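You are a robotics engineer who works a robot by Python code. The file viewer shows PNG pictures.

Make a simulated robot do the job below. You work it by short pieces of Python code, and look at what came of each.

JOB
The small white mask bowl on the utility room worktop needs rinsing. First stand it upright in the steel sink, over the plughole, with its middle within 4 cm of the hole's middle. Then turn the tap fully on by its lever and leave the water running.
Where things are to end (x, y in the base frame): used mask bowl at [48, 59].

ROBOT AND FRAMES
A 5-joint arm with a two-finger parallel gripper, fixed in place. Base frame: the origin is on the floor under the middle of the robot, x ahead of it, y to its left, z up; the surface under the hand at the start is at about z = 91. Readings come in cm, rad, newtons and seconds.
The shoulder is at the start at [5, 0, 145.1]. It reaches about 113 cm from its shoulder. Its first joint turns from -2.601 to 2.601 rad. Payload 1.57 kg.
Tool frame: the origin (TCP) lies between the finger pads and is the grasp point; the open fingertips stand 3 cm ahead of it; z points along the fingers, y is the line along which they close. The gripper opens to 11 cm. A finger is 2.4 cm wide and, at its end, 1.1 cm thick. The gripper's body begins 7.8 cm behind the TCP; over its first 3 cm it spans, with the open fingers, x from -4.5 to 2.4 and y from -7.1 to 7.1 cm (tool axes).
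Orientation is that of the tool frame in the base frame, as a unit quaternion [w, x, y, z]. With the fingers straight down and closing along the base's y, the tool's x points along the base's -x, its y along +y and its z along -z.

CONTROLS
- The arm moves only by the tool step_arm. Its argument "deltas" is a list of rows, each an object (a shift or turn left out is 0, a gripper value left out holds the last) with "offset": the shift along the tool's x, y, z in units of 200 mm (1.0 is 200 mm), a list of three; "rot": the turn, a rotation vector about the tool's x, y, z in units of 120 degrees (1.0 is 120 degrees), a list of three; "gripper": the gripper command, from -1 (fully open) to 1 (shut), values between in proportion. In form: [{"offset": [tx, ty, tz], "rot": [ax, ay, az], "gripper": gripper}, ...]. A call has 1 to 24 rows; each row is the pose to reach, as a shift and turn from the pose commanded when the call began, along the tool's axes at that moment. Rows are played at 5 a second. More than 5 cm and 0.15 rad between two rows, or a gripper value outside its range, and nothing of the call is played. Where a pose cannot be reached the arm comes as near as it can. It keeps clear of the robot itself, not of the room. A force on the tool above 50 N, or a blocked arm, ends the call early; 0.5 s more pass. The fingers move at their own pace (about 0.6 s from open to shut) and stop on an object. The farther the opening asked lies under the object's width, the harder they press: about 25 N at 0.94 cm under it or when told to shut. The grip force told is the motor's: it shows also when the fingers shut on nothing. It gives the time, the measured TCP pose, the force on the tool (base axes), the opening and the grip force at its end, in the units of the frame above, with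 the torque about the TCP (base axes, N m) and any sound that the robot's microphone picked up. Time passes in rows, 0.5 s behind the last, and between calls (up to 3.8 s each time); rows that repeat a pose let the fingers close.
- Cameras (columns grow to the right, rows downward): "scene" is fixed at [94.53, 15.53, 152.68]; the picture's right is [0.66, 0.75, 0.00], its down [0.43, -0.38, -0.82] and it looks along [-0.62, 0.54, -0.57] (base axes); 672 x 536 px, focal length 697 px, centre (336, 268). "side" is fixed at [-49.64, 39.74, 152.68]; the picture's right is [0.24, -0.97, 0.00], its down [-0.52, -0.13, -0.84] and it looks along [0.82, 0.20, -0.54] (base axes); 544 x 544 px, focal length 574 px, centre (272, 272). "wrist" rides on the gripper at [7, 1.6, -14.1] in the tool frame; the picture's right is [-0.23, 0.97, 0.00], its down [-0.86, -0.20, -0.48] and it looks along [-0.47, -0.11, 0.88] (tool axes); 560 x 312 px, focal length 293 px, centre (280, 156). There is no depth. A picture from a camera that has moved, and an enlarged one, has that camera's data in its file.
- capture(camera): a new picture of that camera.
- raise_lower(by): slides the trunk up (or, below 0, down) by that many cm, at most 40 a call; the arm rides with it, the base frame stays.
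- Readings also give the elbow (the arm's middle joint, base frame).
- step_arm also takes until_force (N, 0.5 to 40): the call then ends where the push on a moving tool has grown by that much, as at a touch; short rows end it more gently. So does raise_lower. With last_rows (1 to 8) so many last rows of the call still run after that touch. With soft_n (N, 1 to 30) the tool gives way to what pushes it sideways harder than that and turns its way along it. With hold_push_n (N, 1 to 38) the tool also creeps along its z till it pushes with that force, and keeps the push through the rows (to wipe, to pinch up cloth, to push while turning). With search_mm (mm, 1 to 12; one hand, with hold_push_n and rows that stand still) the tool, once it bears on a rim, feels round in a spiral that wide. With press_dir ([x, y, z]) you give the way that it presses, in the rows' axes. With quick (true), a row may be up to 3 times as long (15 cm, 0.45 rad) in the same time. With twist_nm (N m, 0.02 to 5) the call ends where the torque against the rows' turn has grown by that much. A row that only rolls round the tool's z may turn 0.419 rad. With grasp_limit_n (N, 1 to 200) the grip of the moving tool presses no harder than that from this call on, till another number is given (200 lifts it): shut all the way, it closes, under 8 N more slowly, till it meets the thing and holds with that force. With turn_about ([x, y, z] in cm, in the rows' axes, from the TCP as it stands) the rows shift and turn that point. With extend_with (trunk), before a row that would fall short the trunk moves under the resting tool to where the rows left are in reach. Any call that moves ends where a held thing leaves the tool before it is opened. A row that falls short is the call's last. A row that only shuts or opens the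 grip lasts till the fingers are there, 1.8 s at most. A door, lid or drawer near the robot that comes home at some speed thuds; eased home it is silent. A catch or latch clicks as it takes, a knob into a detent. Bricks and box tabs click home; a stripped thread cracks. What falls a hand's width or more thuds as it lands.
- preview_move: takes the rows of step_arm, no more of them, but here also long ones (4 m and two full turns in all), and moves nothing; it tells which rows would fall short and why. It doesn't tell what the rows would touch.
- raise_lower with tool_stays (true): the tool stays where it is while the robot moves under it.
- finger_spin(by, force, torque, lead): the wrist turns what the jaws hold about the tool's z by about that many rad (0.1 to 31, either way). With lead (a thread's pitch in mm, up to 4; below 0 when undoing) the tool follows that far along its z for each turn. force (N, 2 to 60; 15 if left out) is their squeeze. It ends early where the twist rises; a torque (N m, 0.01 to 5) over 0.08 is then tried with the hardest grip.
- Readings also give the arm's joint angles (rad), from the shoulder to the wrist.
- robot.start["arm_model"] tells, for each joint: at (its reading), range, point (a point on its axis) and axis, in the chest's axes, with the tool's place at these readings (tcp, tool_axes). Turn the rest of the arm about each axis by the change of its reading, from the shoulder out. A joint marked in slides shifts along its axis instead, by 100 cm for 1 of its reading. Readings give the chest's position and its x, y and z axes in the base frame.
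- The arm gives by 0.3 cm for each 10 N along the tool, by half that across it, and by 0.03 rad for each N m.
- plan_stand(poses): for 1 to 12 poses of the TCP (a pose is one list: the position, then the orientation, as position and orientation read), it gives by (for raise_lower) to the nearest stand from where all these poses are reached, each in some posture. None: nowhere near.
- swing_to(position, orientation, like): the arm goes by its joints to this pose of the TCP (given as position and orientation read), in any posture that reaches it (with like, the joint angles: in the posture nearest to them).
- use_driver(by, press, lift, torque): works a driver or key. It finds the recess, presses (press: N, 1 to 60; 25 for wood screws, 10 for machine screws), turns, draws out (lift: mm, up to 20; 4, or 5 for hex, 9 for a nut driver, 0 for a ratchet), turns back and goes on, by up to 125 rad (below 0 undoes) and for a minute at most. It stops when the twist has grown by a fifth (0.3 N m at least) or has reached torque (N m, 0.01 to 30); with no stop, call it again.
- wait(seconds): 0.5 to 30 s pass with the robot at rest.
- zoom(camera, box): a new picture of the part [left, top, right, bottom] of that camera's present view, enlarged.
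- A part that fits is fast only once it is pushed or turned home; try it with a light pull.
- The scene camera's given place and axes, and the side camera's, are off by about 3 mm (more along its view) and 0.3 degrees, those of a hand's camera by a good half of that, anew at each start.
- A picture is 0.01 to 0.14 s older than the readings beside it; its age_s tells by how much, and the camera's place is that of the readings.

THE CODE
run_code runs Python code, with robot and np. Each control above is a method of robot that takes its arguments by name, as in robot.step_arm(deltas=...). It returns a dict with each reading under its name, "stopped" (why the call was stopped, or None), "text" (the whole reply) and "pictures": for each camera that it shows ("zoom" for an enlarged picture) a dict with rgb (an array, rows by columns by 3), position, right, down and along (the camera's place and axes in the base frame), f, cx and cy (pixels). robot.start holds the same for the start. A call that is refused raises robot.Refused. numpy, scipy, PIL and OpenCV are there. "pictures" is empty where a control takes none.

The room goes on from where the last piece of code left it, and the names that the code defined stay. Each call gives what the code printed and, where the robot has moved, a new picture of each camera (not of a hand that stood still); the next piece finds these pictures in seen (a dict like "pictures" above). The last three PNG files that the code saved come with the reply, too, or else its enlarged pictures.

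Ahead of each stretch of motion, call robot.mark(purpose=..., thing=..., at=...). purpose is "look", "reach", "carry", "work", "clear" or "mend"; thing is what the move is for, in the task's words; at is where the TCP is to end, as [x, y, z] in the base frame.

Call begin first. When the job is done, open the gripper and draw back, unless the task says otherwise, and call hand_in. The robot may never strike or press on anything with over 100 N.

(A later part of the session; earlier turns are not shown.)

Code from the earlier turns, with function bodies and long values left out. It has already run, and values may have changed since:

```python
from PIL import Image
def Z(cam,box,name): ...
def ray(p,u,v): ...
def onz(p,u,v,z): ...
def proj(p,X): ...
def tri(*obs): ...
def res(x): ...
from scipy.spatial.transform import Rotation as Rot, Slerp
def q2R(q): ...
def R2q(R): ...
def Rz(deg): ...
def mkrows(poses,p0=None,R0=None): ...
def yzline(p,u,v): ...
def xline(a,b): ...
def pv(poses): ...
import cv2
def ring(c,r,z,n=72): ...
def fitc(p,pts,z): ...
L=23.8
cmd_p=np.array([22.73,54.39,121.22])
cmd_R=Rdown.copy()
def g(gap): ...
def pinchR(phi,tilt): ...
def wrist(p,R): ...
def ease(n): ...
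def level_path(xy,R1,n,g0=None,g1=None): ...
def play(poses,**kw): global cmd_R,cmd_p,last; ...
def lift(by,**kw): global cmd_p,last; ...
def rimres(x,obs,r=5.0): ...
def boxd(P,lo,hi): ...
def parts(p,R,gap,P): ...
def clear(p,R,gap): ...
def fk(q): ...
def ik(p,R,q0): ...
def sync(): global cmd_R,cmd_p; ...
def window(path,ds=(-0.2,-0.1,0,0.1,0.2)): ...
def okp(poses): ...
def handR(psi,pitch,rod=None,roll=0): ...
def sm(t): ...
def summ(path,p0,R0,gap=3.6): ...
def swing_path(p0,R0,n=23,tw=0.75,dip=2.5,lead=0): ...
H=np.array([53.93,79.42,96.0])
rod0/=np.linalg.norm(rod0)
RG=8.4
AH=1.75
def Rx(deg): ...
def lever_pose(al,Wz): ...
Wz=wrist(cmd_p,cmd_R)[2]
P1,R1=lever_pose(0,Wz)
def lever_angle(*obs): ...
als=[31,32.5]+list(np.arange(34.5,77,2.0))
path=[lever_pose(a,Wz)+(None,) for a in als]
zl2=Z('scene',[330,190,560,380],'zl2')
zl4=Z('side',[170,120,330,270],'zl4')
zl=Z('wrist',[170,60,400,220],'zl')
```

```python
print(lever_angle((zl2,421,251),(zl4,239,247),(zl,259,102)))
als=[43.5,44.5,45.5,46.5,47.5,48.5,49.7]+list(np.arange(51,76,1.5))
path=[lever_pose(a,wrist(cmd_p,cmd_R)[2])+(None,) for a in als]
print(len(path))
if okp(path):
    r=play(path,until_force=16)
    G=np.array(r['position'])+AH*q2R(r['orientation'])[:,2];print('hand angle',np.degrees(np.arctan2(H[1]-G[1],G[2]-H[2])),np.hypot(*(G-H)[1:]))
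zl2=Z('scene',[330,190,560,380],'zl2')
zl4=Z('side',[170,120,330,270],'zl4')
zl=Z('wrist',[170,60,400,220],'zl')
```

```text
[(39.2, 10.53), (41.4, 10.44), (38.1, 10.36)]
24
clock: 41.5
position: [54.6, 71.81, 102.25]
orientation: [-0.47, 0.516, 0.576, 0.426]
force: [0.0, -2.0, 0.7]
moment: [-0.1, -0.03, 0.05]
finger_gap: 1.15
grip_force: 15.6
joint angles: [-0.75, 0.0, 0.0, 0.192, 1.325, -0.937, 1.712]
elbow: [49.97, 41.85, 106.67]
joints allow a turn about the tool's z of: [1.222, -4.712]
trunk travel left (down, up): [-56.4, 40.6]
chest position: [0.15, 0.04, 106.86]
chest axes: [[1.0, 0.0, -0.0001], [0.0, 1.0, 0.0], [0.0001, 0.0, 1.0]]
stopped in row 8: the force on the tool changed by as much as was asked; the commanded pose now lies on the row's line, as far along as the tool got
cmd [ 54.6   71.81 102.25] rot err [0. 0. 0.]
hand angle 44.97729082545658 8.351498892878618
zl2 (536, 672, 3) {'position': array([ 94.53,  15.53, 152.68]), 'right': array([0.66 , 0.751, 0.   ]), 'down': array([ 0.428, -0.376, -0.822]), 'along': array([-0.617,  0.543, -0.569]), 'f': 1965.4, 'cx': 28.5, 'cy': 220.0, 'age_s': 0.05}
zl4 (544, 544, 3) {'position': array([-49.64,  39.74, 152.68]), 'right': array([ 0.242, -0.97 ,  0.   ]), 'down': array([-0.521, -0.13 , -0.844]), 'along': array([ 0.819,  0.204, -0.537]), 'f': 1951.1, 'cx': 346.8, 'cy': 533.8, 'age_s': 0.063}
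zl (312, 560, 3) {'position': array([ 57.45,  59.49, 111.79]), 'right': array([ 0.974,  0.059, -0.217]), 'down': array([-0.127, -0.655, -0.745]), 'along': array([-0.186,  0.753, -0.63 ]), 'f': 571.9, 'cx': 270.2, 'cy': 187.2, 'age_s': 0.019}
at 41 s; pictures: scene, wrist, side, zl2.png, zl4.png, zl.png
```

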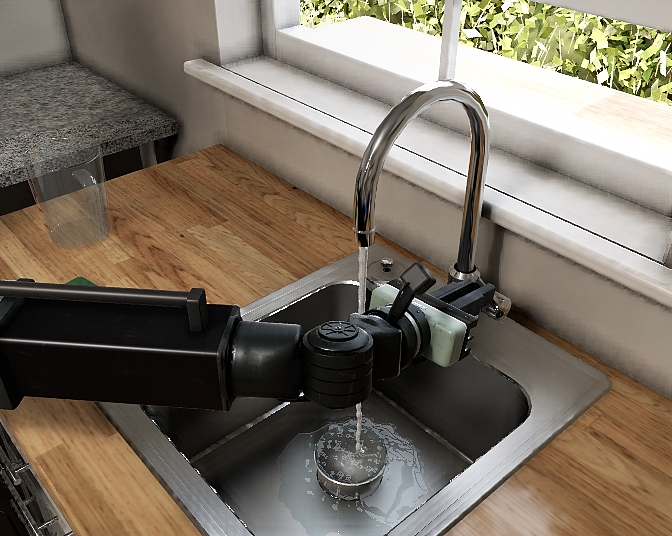

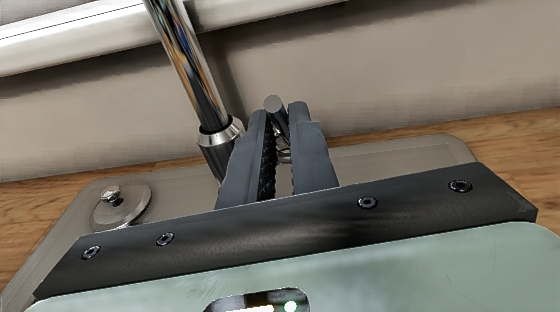

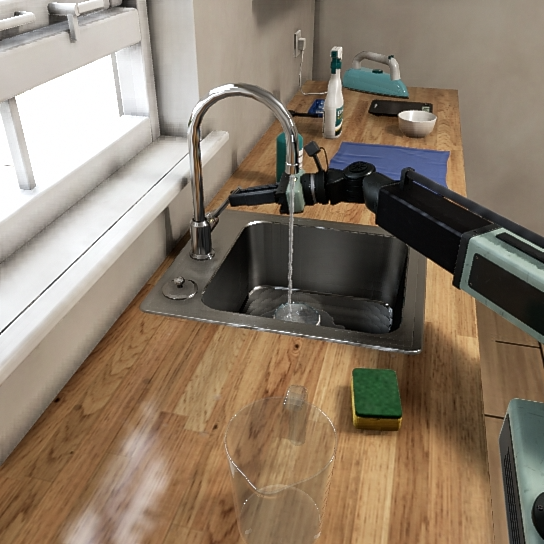

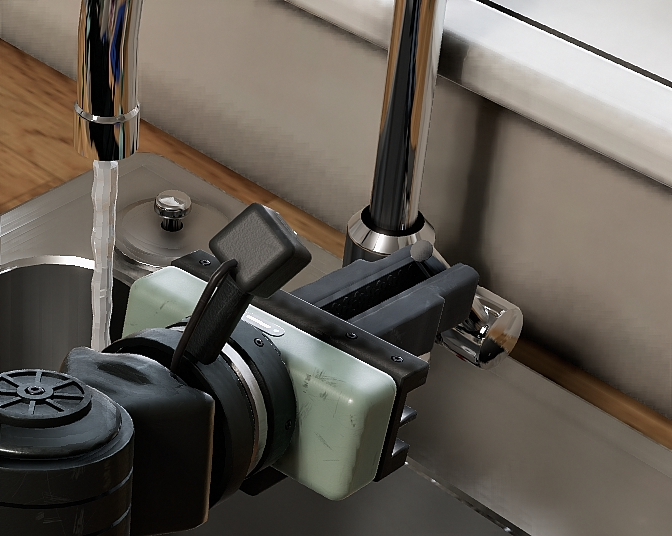

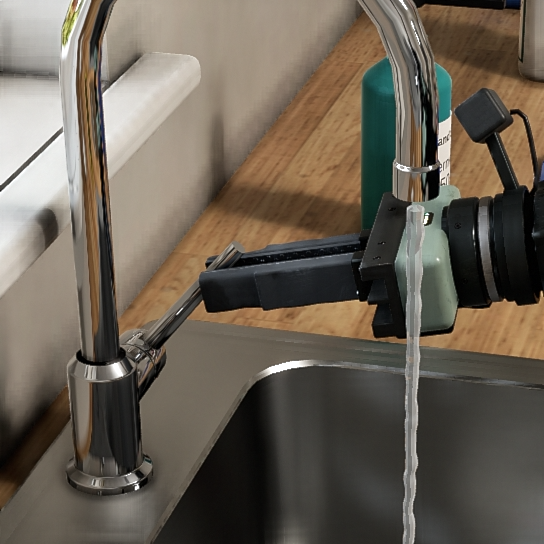

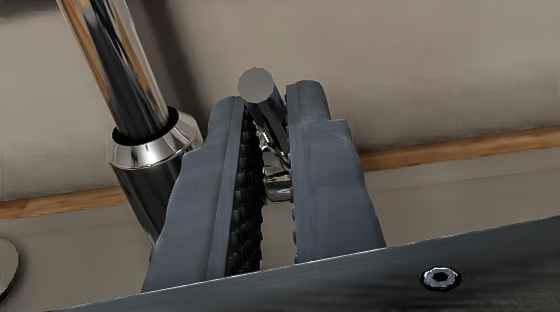

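```python
sync()
ps0=cmd_p.copy(); n=13; path=[]
c=[ps0,ps0+[0.9,-9,0],ps0+[6,-18,0]]
for s in ease(n):
    p=(1-s)**2*c[0]+2*s*(1-s)*c[1]+s*s*c[2]; gap=4+7*sm((s-0.3)/0.7)
    path.append((p,cmd_R.copy(),g(gap)))
stream=np.array([[48.05,60.3,z] for z in np.arange(80,111,0.5)])
print([clear(p,R,(1-gg)*5.5)['tap'][1] for p,R,gg in path])
sd=[round(float(min(v.min() for v in parts(p,R,(1-gg)*5.5,stream).values())),1) for p,R,gg in path];print(sd)
if okp(path) and min(sd)>1.2:
    robot.mark(purpose='clear',thing='tap lever',at=[float(a) for a in path[-1][0]])
    r=play([(cmd_p,cmd_R,g(4))])
    if r['finger_gap']>3.3: r=play(path)
zf1=Z('scene',[330,190,560,380],'zf1')
zf2=Z('side',[170,120,330,270],'zf2')
zf3=Z('scene',[260,370,420,520],'zf3')
```

```text
[3.4, 3.6, 3.8, 4.2, 4.8, 5.9, 7.5, 7.7, 8.1, 8.7, 9.1, 9.6, 9.8]
[1.7, 1.7, 1.7, 2.0, 3.2, 4.5, 4.3, 4.1, 4.4, 4.9, 5.9, 6.6, 6.9]
clock: 42.2
position: [54.63, 71.89, 102.24]
orientation: [-0.47, 0.516, 0.576, 0.426]
force: [-0.4, 0.5, -0.6]
mean force: [-0.37, -1.27, -1.01]
moment: [0.02, -0.01, 0.01]
finger_gap: 4.03
grip_force: 0.0
joint angles: [-0.75, 0.0, 0.0, 0.194, 1.328, -0.937, 1.71]
elbow: [49.87, 41.9, 106.8]
joints allow a turn about the tool's z of: [1.222, -4.712]
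trunk travel left (down, up): [-56.4, 40.6]
chest position: [0.14, 0.05, 106.88]
chest axes: [[1.0, 0.0, 0.0], [0.0, 1.0, -0.0001], [0.0, 0.0001, 1.0]]
cmd [ 54.6   71.81 102.25] rot err [0.    0.    0.001]
clock: 45.4
position: [60.63, 54.0, 102.22]
orientation: [-0.47, 0.515, 0.576, 0.426]
force: [0.4, -0.7, 0.1]
moment: [0.02, 0.0, -0.01]
finger_gap: 10.81
grip_force: 0.0
joint angles: [-0.487, 0.0, 0.0, 0.138, 1.36, -1.197, 1.641]
elbow: [54.58, 25.95, 106.8]
joints allow a turn about the tool's z of: [1.222, -4.538]
trunk travel left (down, up): [-56.4, 40.6]
chest position: [0.14, 0.04, 106.88]
chest axes: [[1.0, 0.0, 0.0], [0.0, 1.0, 0.0], [0.0, 0.0, 1.0]]
cmd [ 60.6   53.81 102.25] rot err [ 0.001 -0.001  0.002]
zf1 (536, 672, 3) {'position': array([ 94.53,  15.53, 152.68]), 'right': array([0.66 , 0.751, 0.   ]), 'down': array([ 0.428, -0.376, -0.822]), 'along': array([-0.617,  0.543, -0.569]), 'f': 1965.4, 'cx': 28.5, 'cy': 220.0, 'age_s': 0.084}
zf2 (544, 544, 3) {'position': array([-49.64,  39.74, 152.68]), 'right': array([ 0.242, -0.97 ,  0.   ]), 'down': array([-0.521, -0.13 , -0.844]), 'along': array([ 0.819,  0.204, -0.537]), 'f': 1951.1, 'cx': 346.8, 'cy': 533.8, 'age_s': 0.075}
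zf3 (536, 672, 3) {'position': array([ 94.53,  15.53, 152.68]), 'right': array([0.66 , 0.751, 0.   ]), 'down': array([ 0.428, -0.376, -0.822]), 'along': array([-0.617,  0.543, -0.569]), 'f': 2489.5, 'cx': 321.7, 'cy': -364.5, 'age_s': 0.05}
at 46 s; pictures: scene, wrist, side, zf1.png, zf2.png, zf3.png
```

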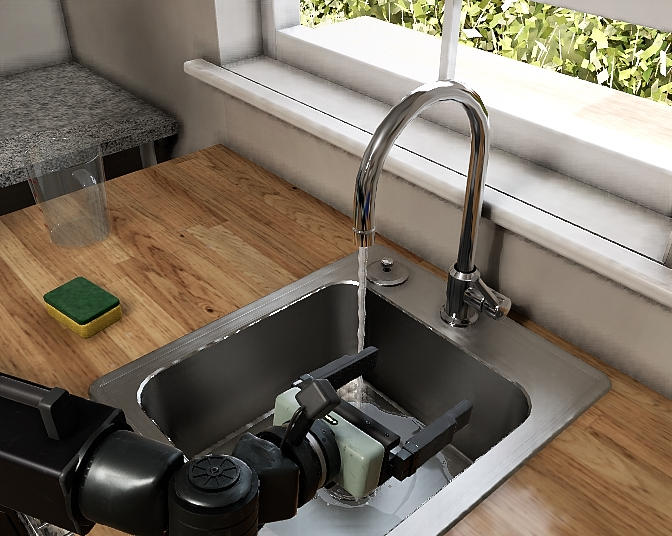

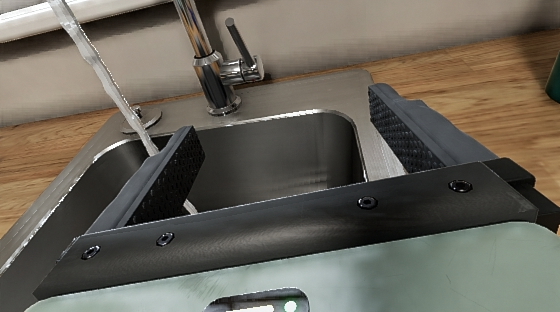

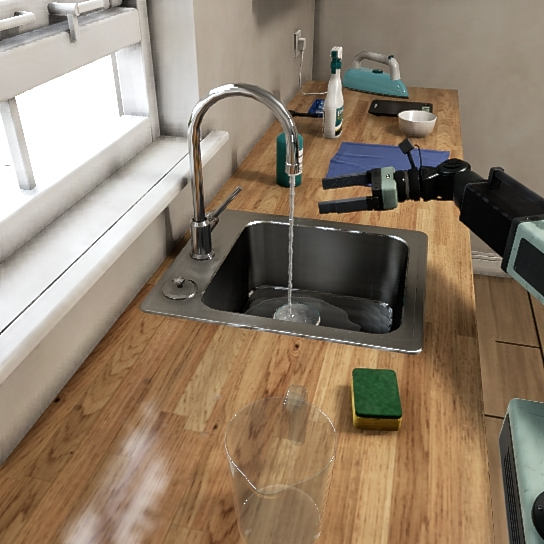

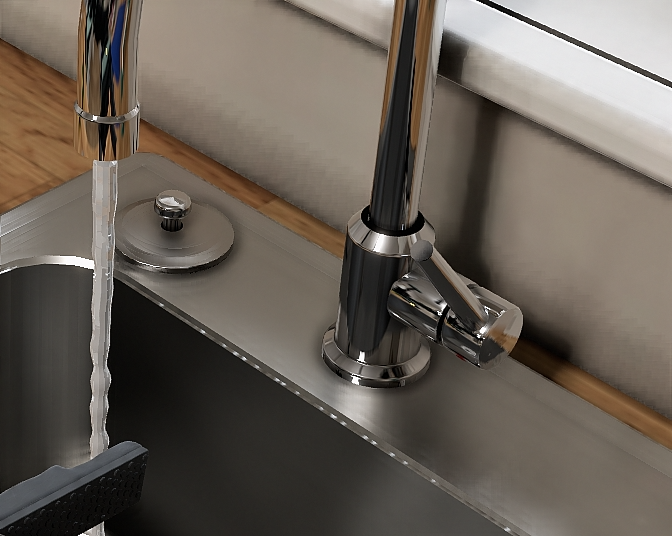

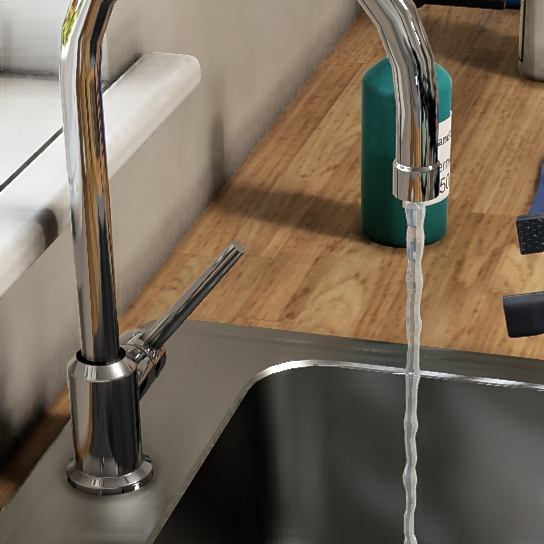

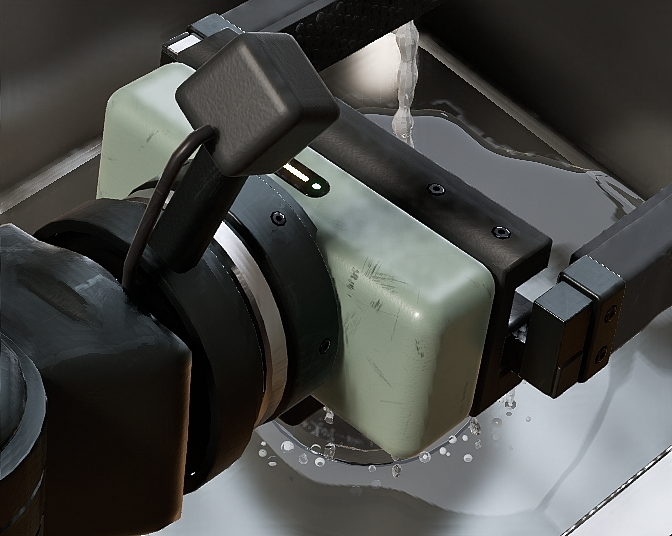

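```python
print(lever_angle((zf1,421,251),(zf2,239,247)))
zf4=Z('side',[255,275,340,345],'zf4')
im=zf4['rgb'].copy()
for pt in proj(zf4,ring([48,59],5.0,78.1,36)): cv2.circle(im,tuple(int(round(a)) for a in pt),2,(255,0,0),-1)
Image.fromarray(im).save('zf4.png')
```

```text
[(39.2, 10.53), (41.4, 10.44)]
zf4 (544, 544, 3) {'position': array([-49.64,  39.74, 152.68]), 'right': array([ 0.242, -0.97 ,  0.   ]), 'down': array([-0.521, -0.13 , -0.844]), 'along': array([ 0.819,  0.204, -0.537]), 'f': 3672.7, 'cx': 108.8, 'cy': 28.8, 'age_s': 0.05}
at 50 s; pictures: zf4.png
```

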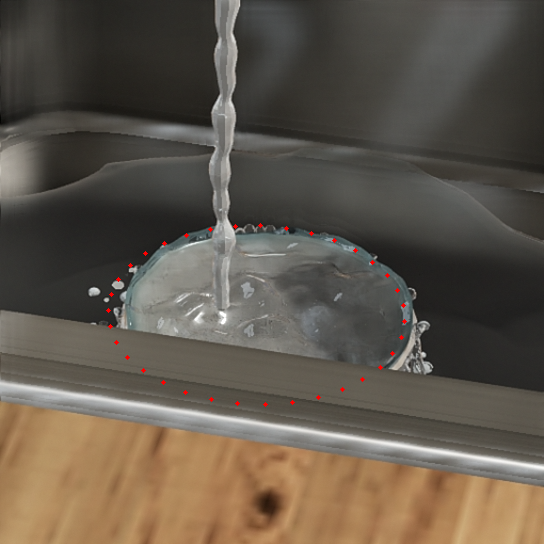

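Request:
hand_in()

```text
Handed in.
```

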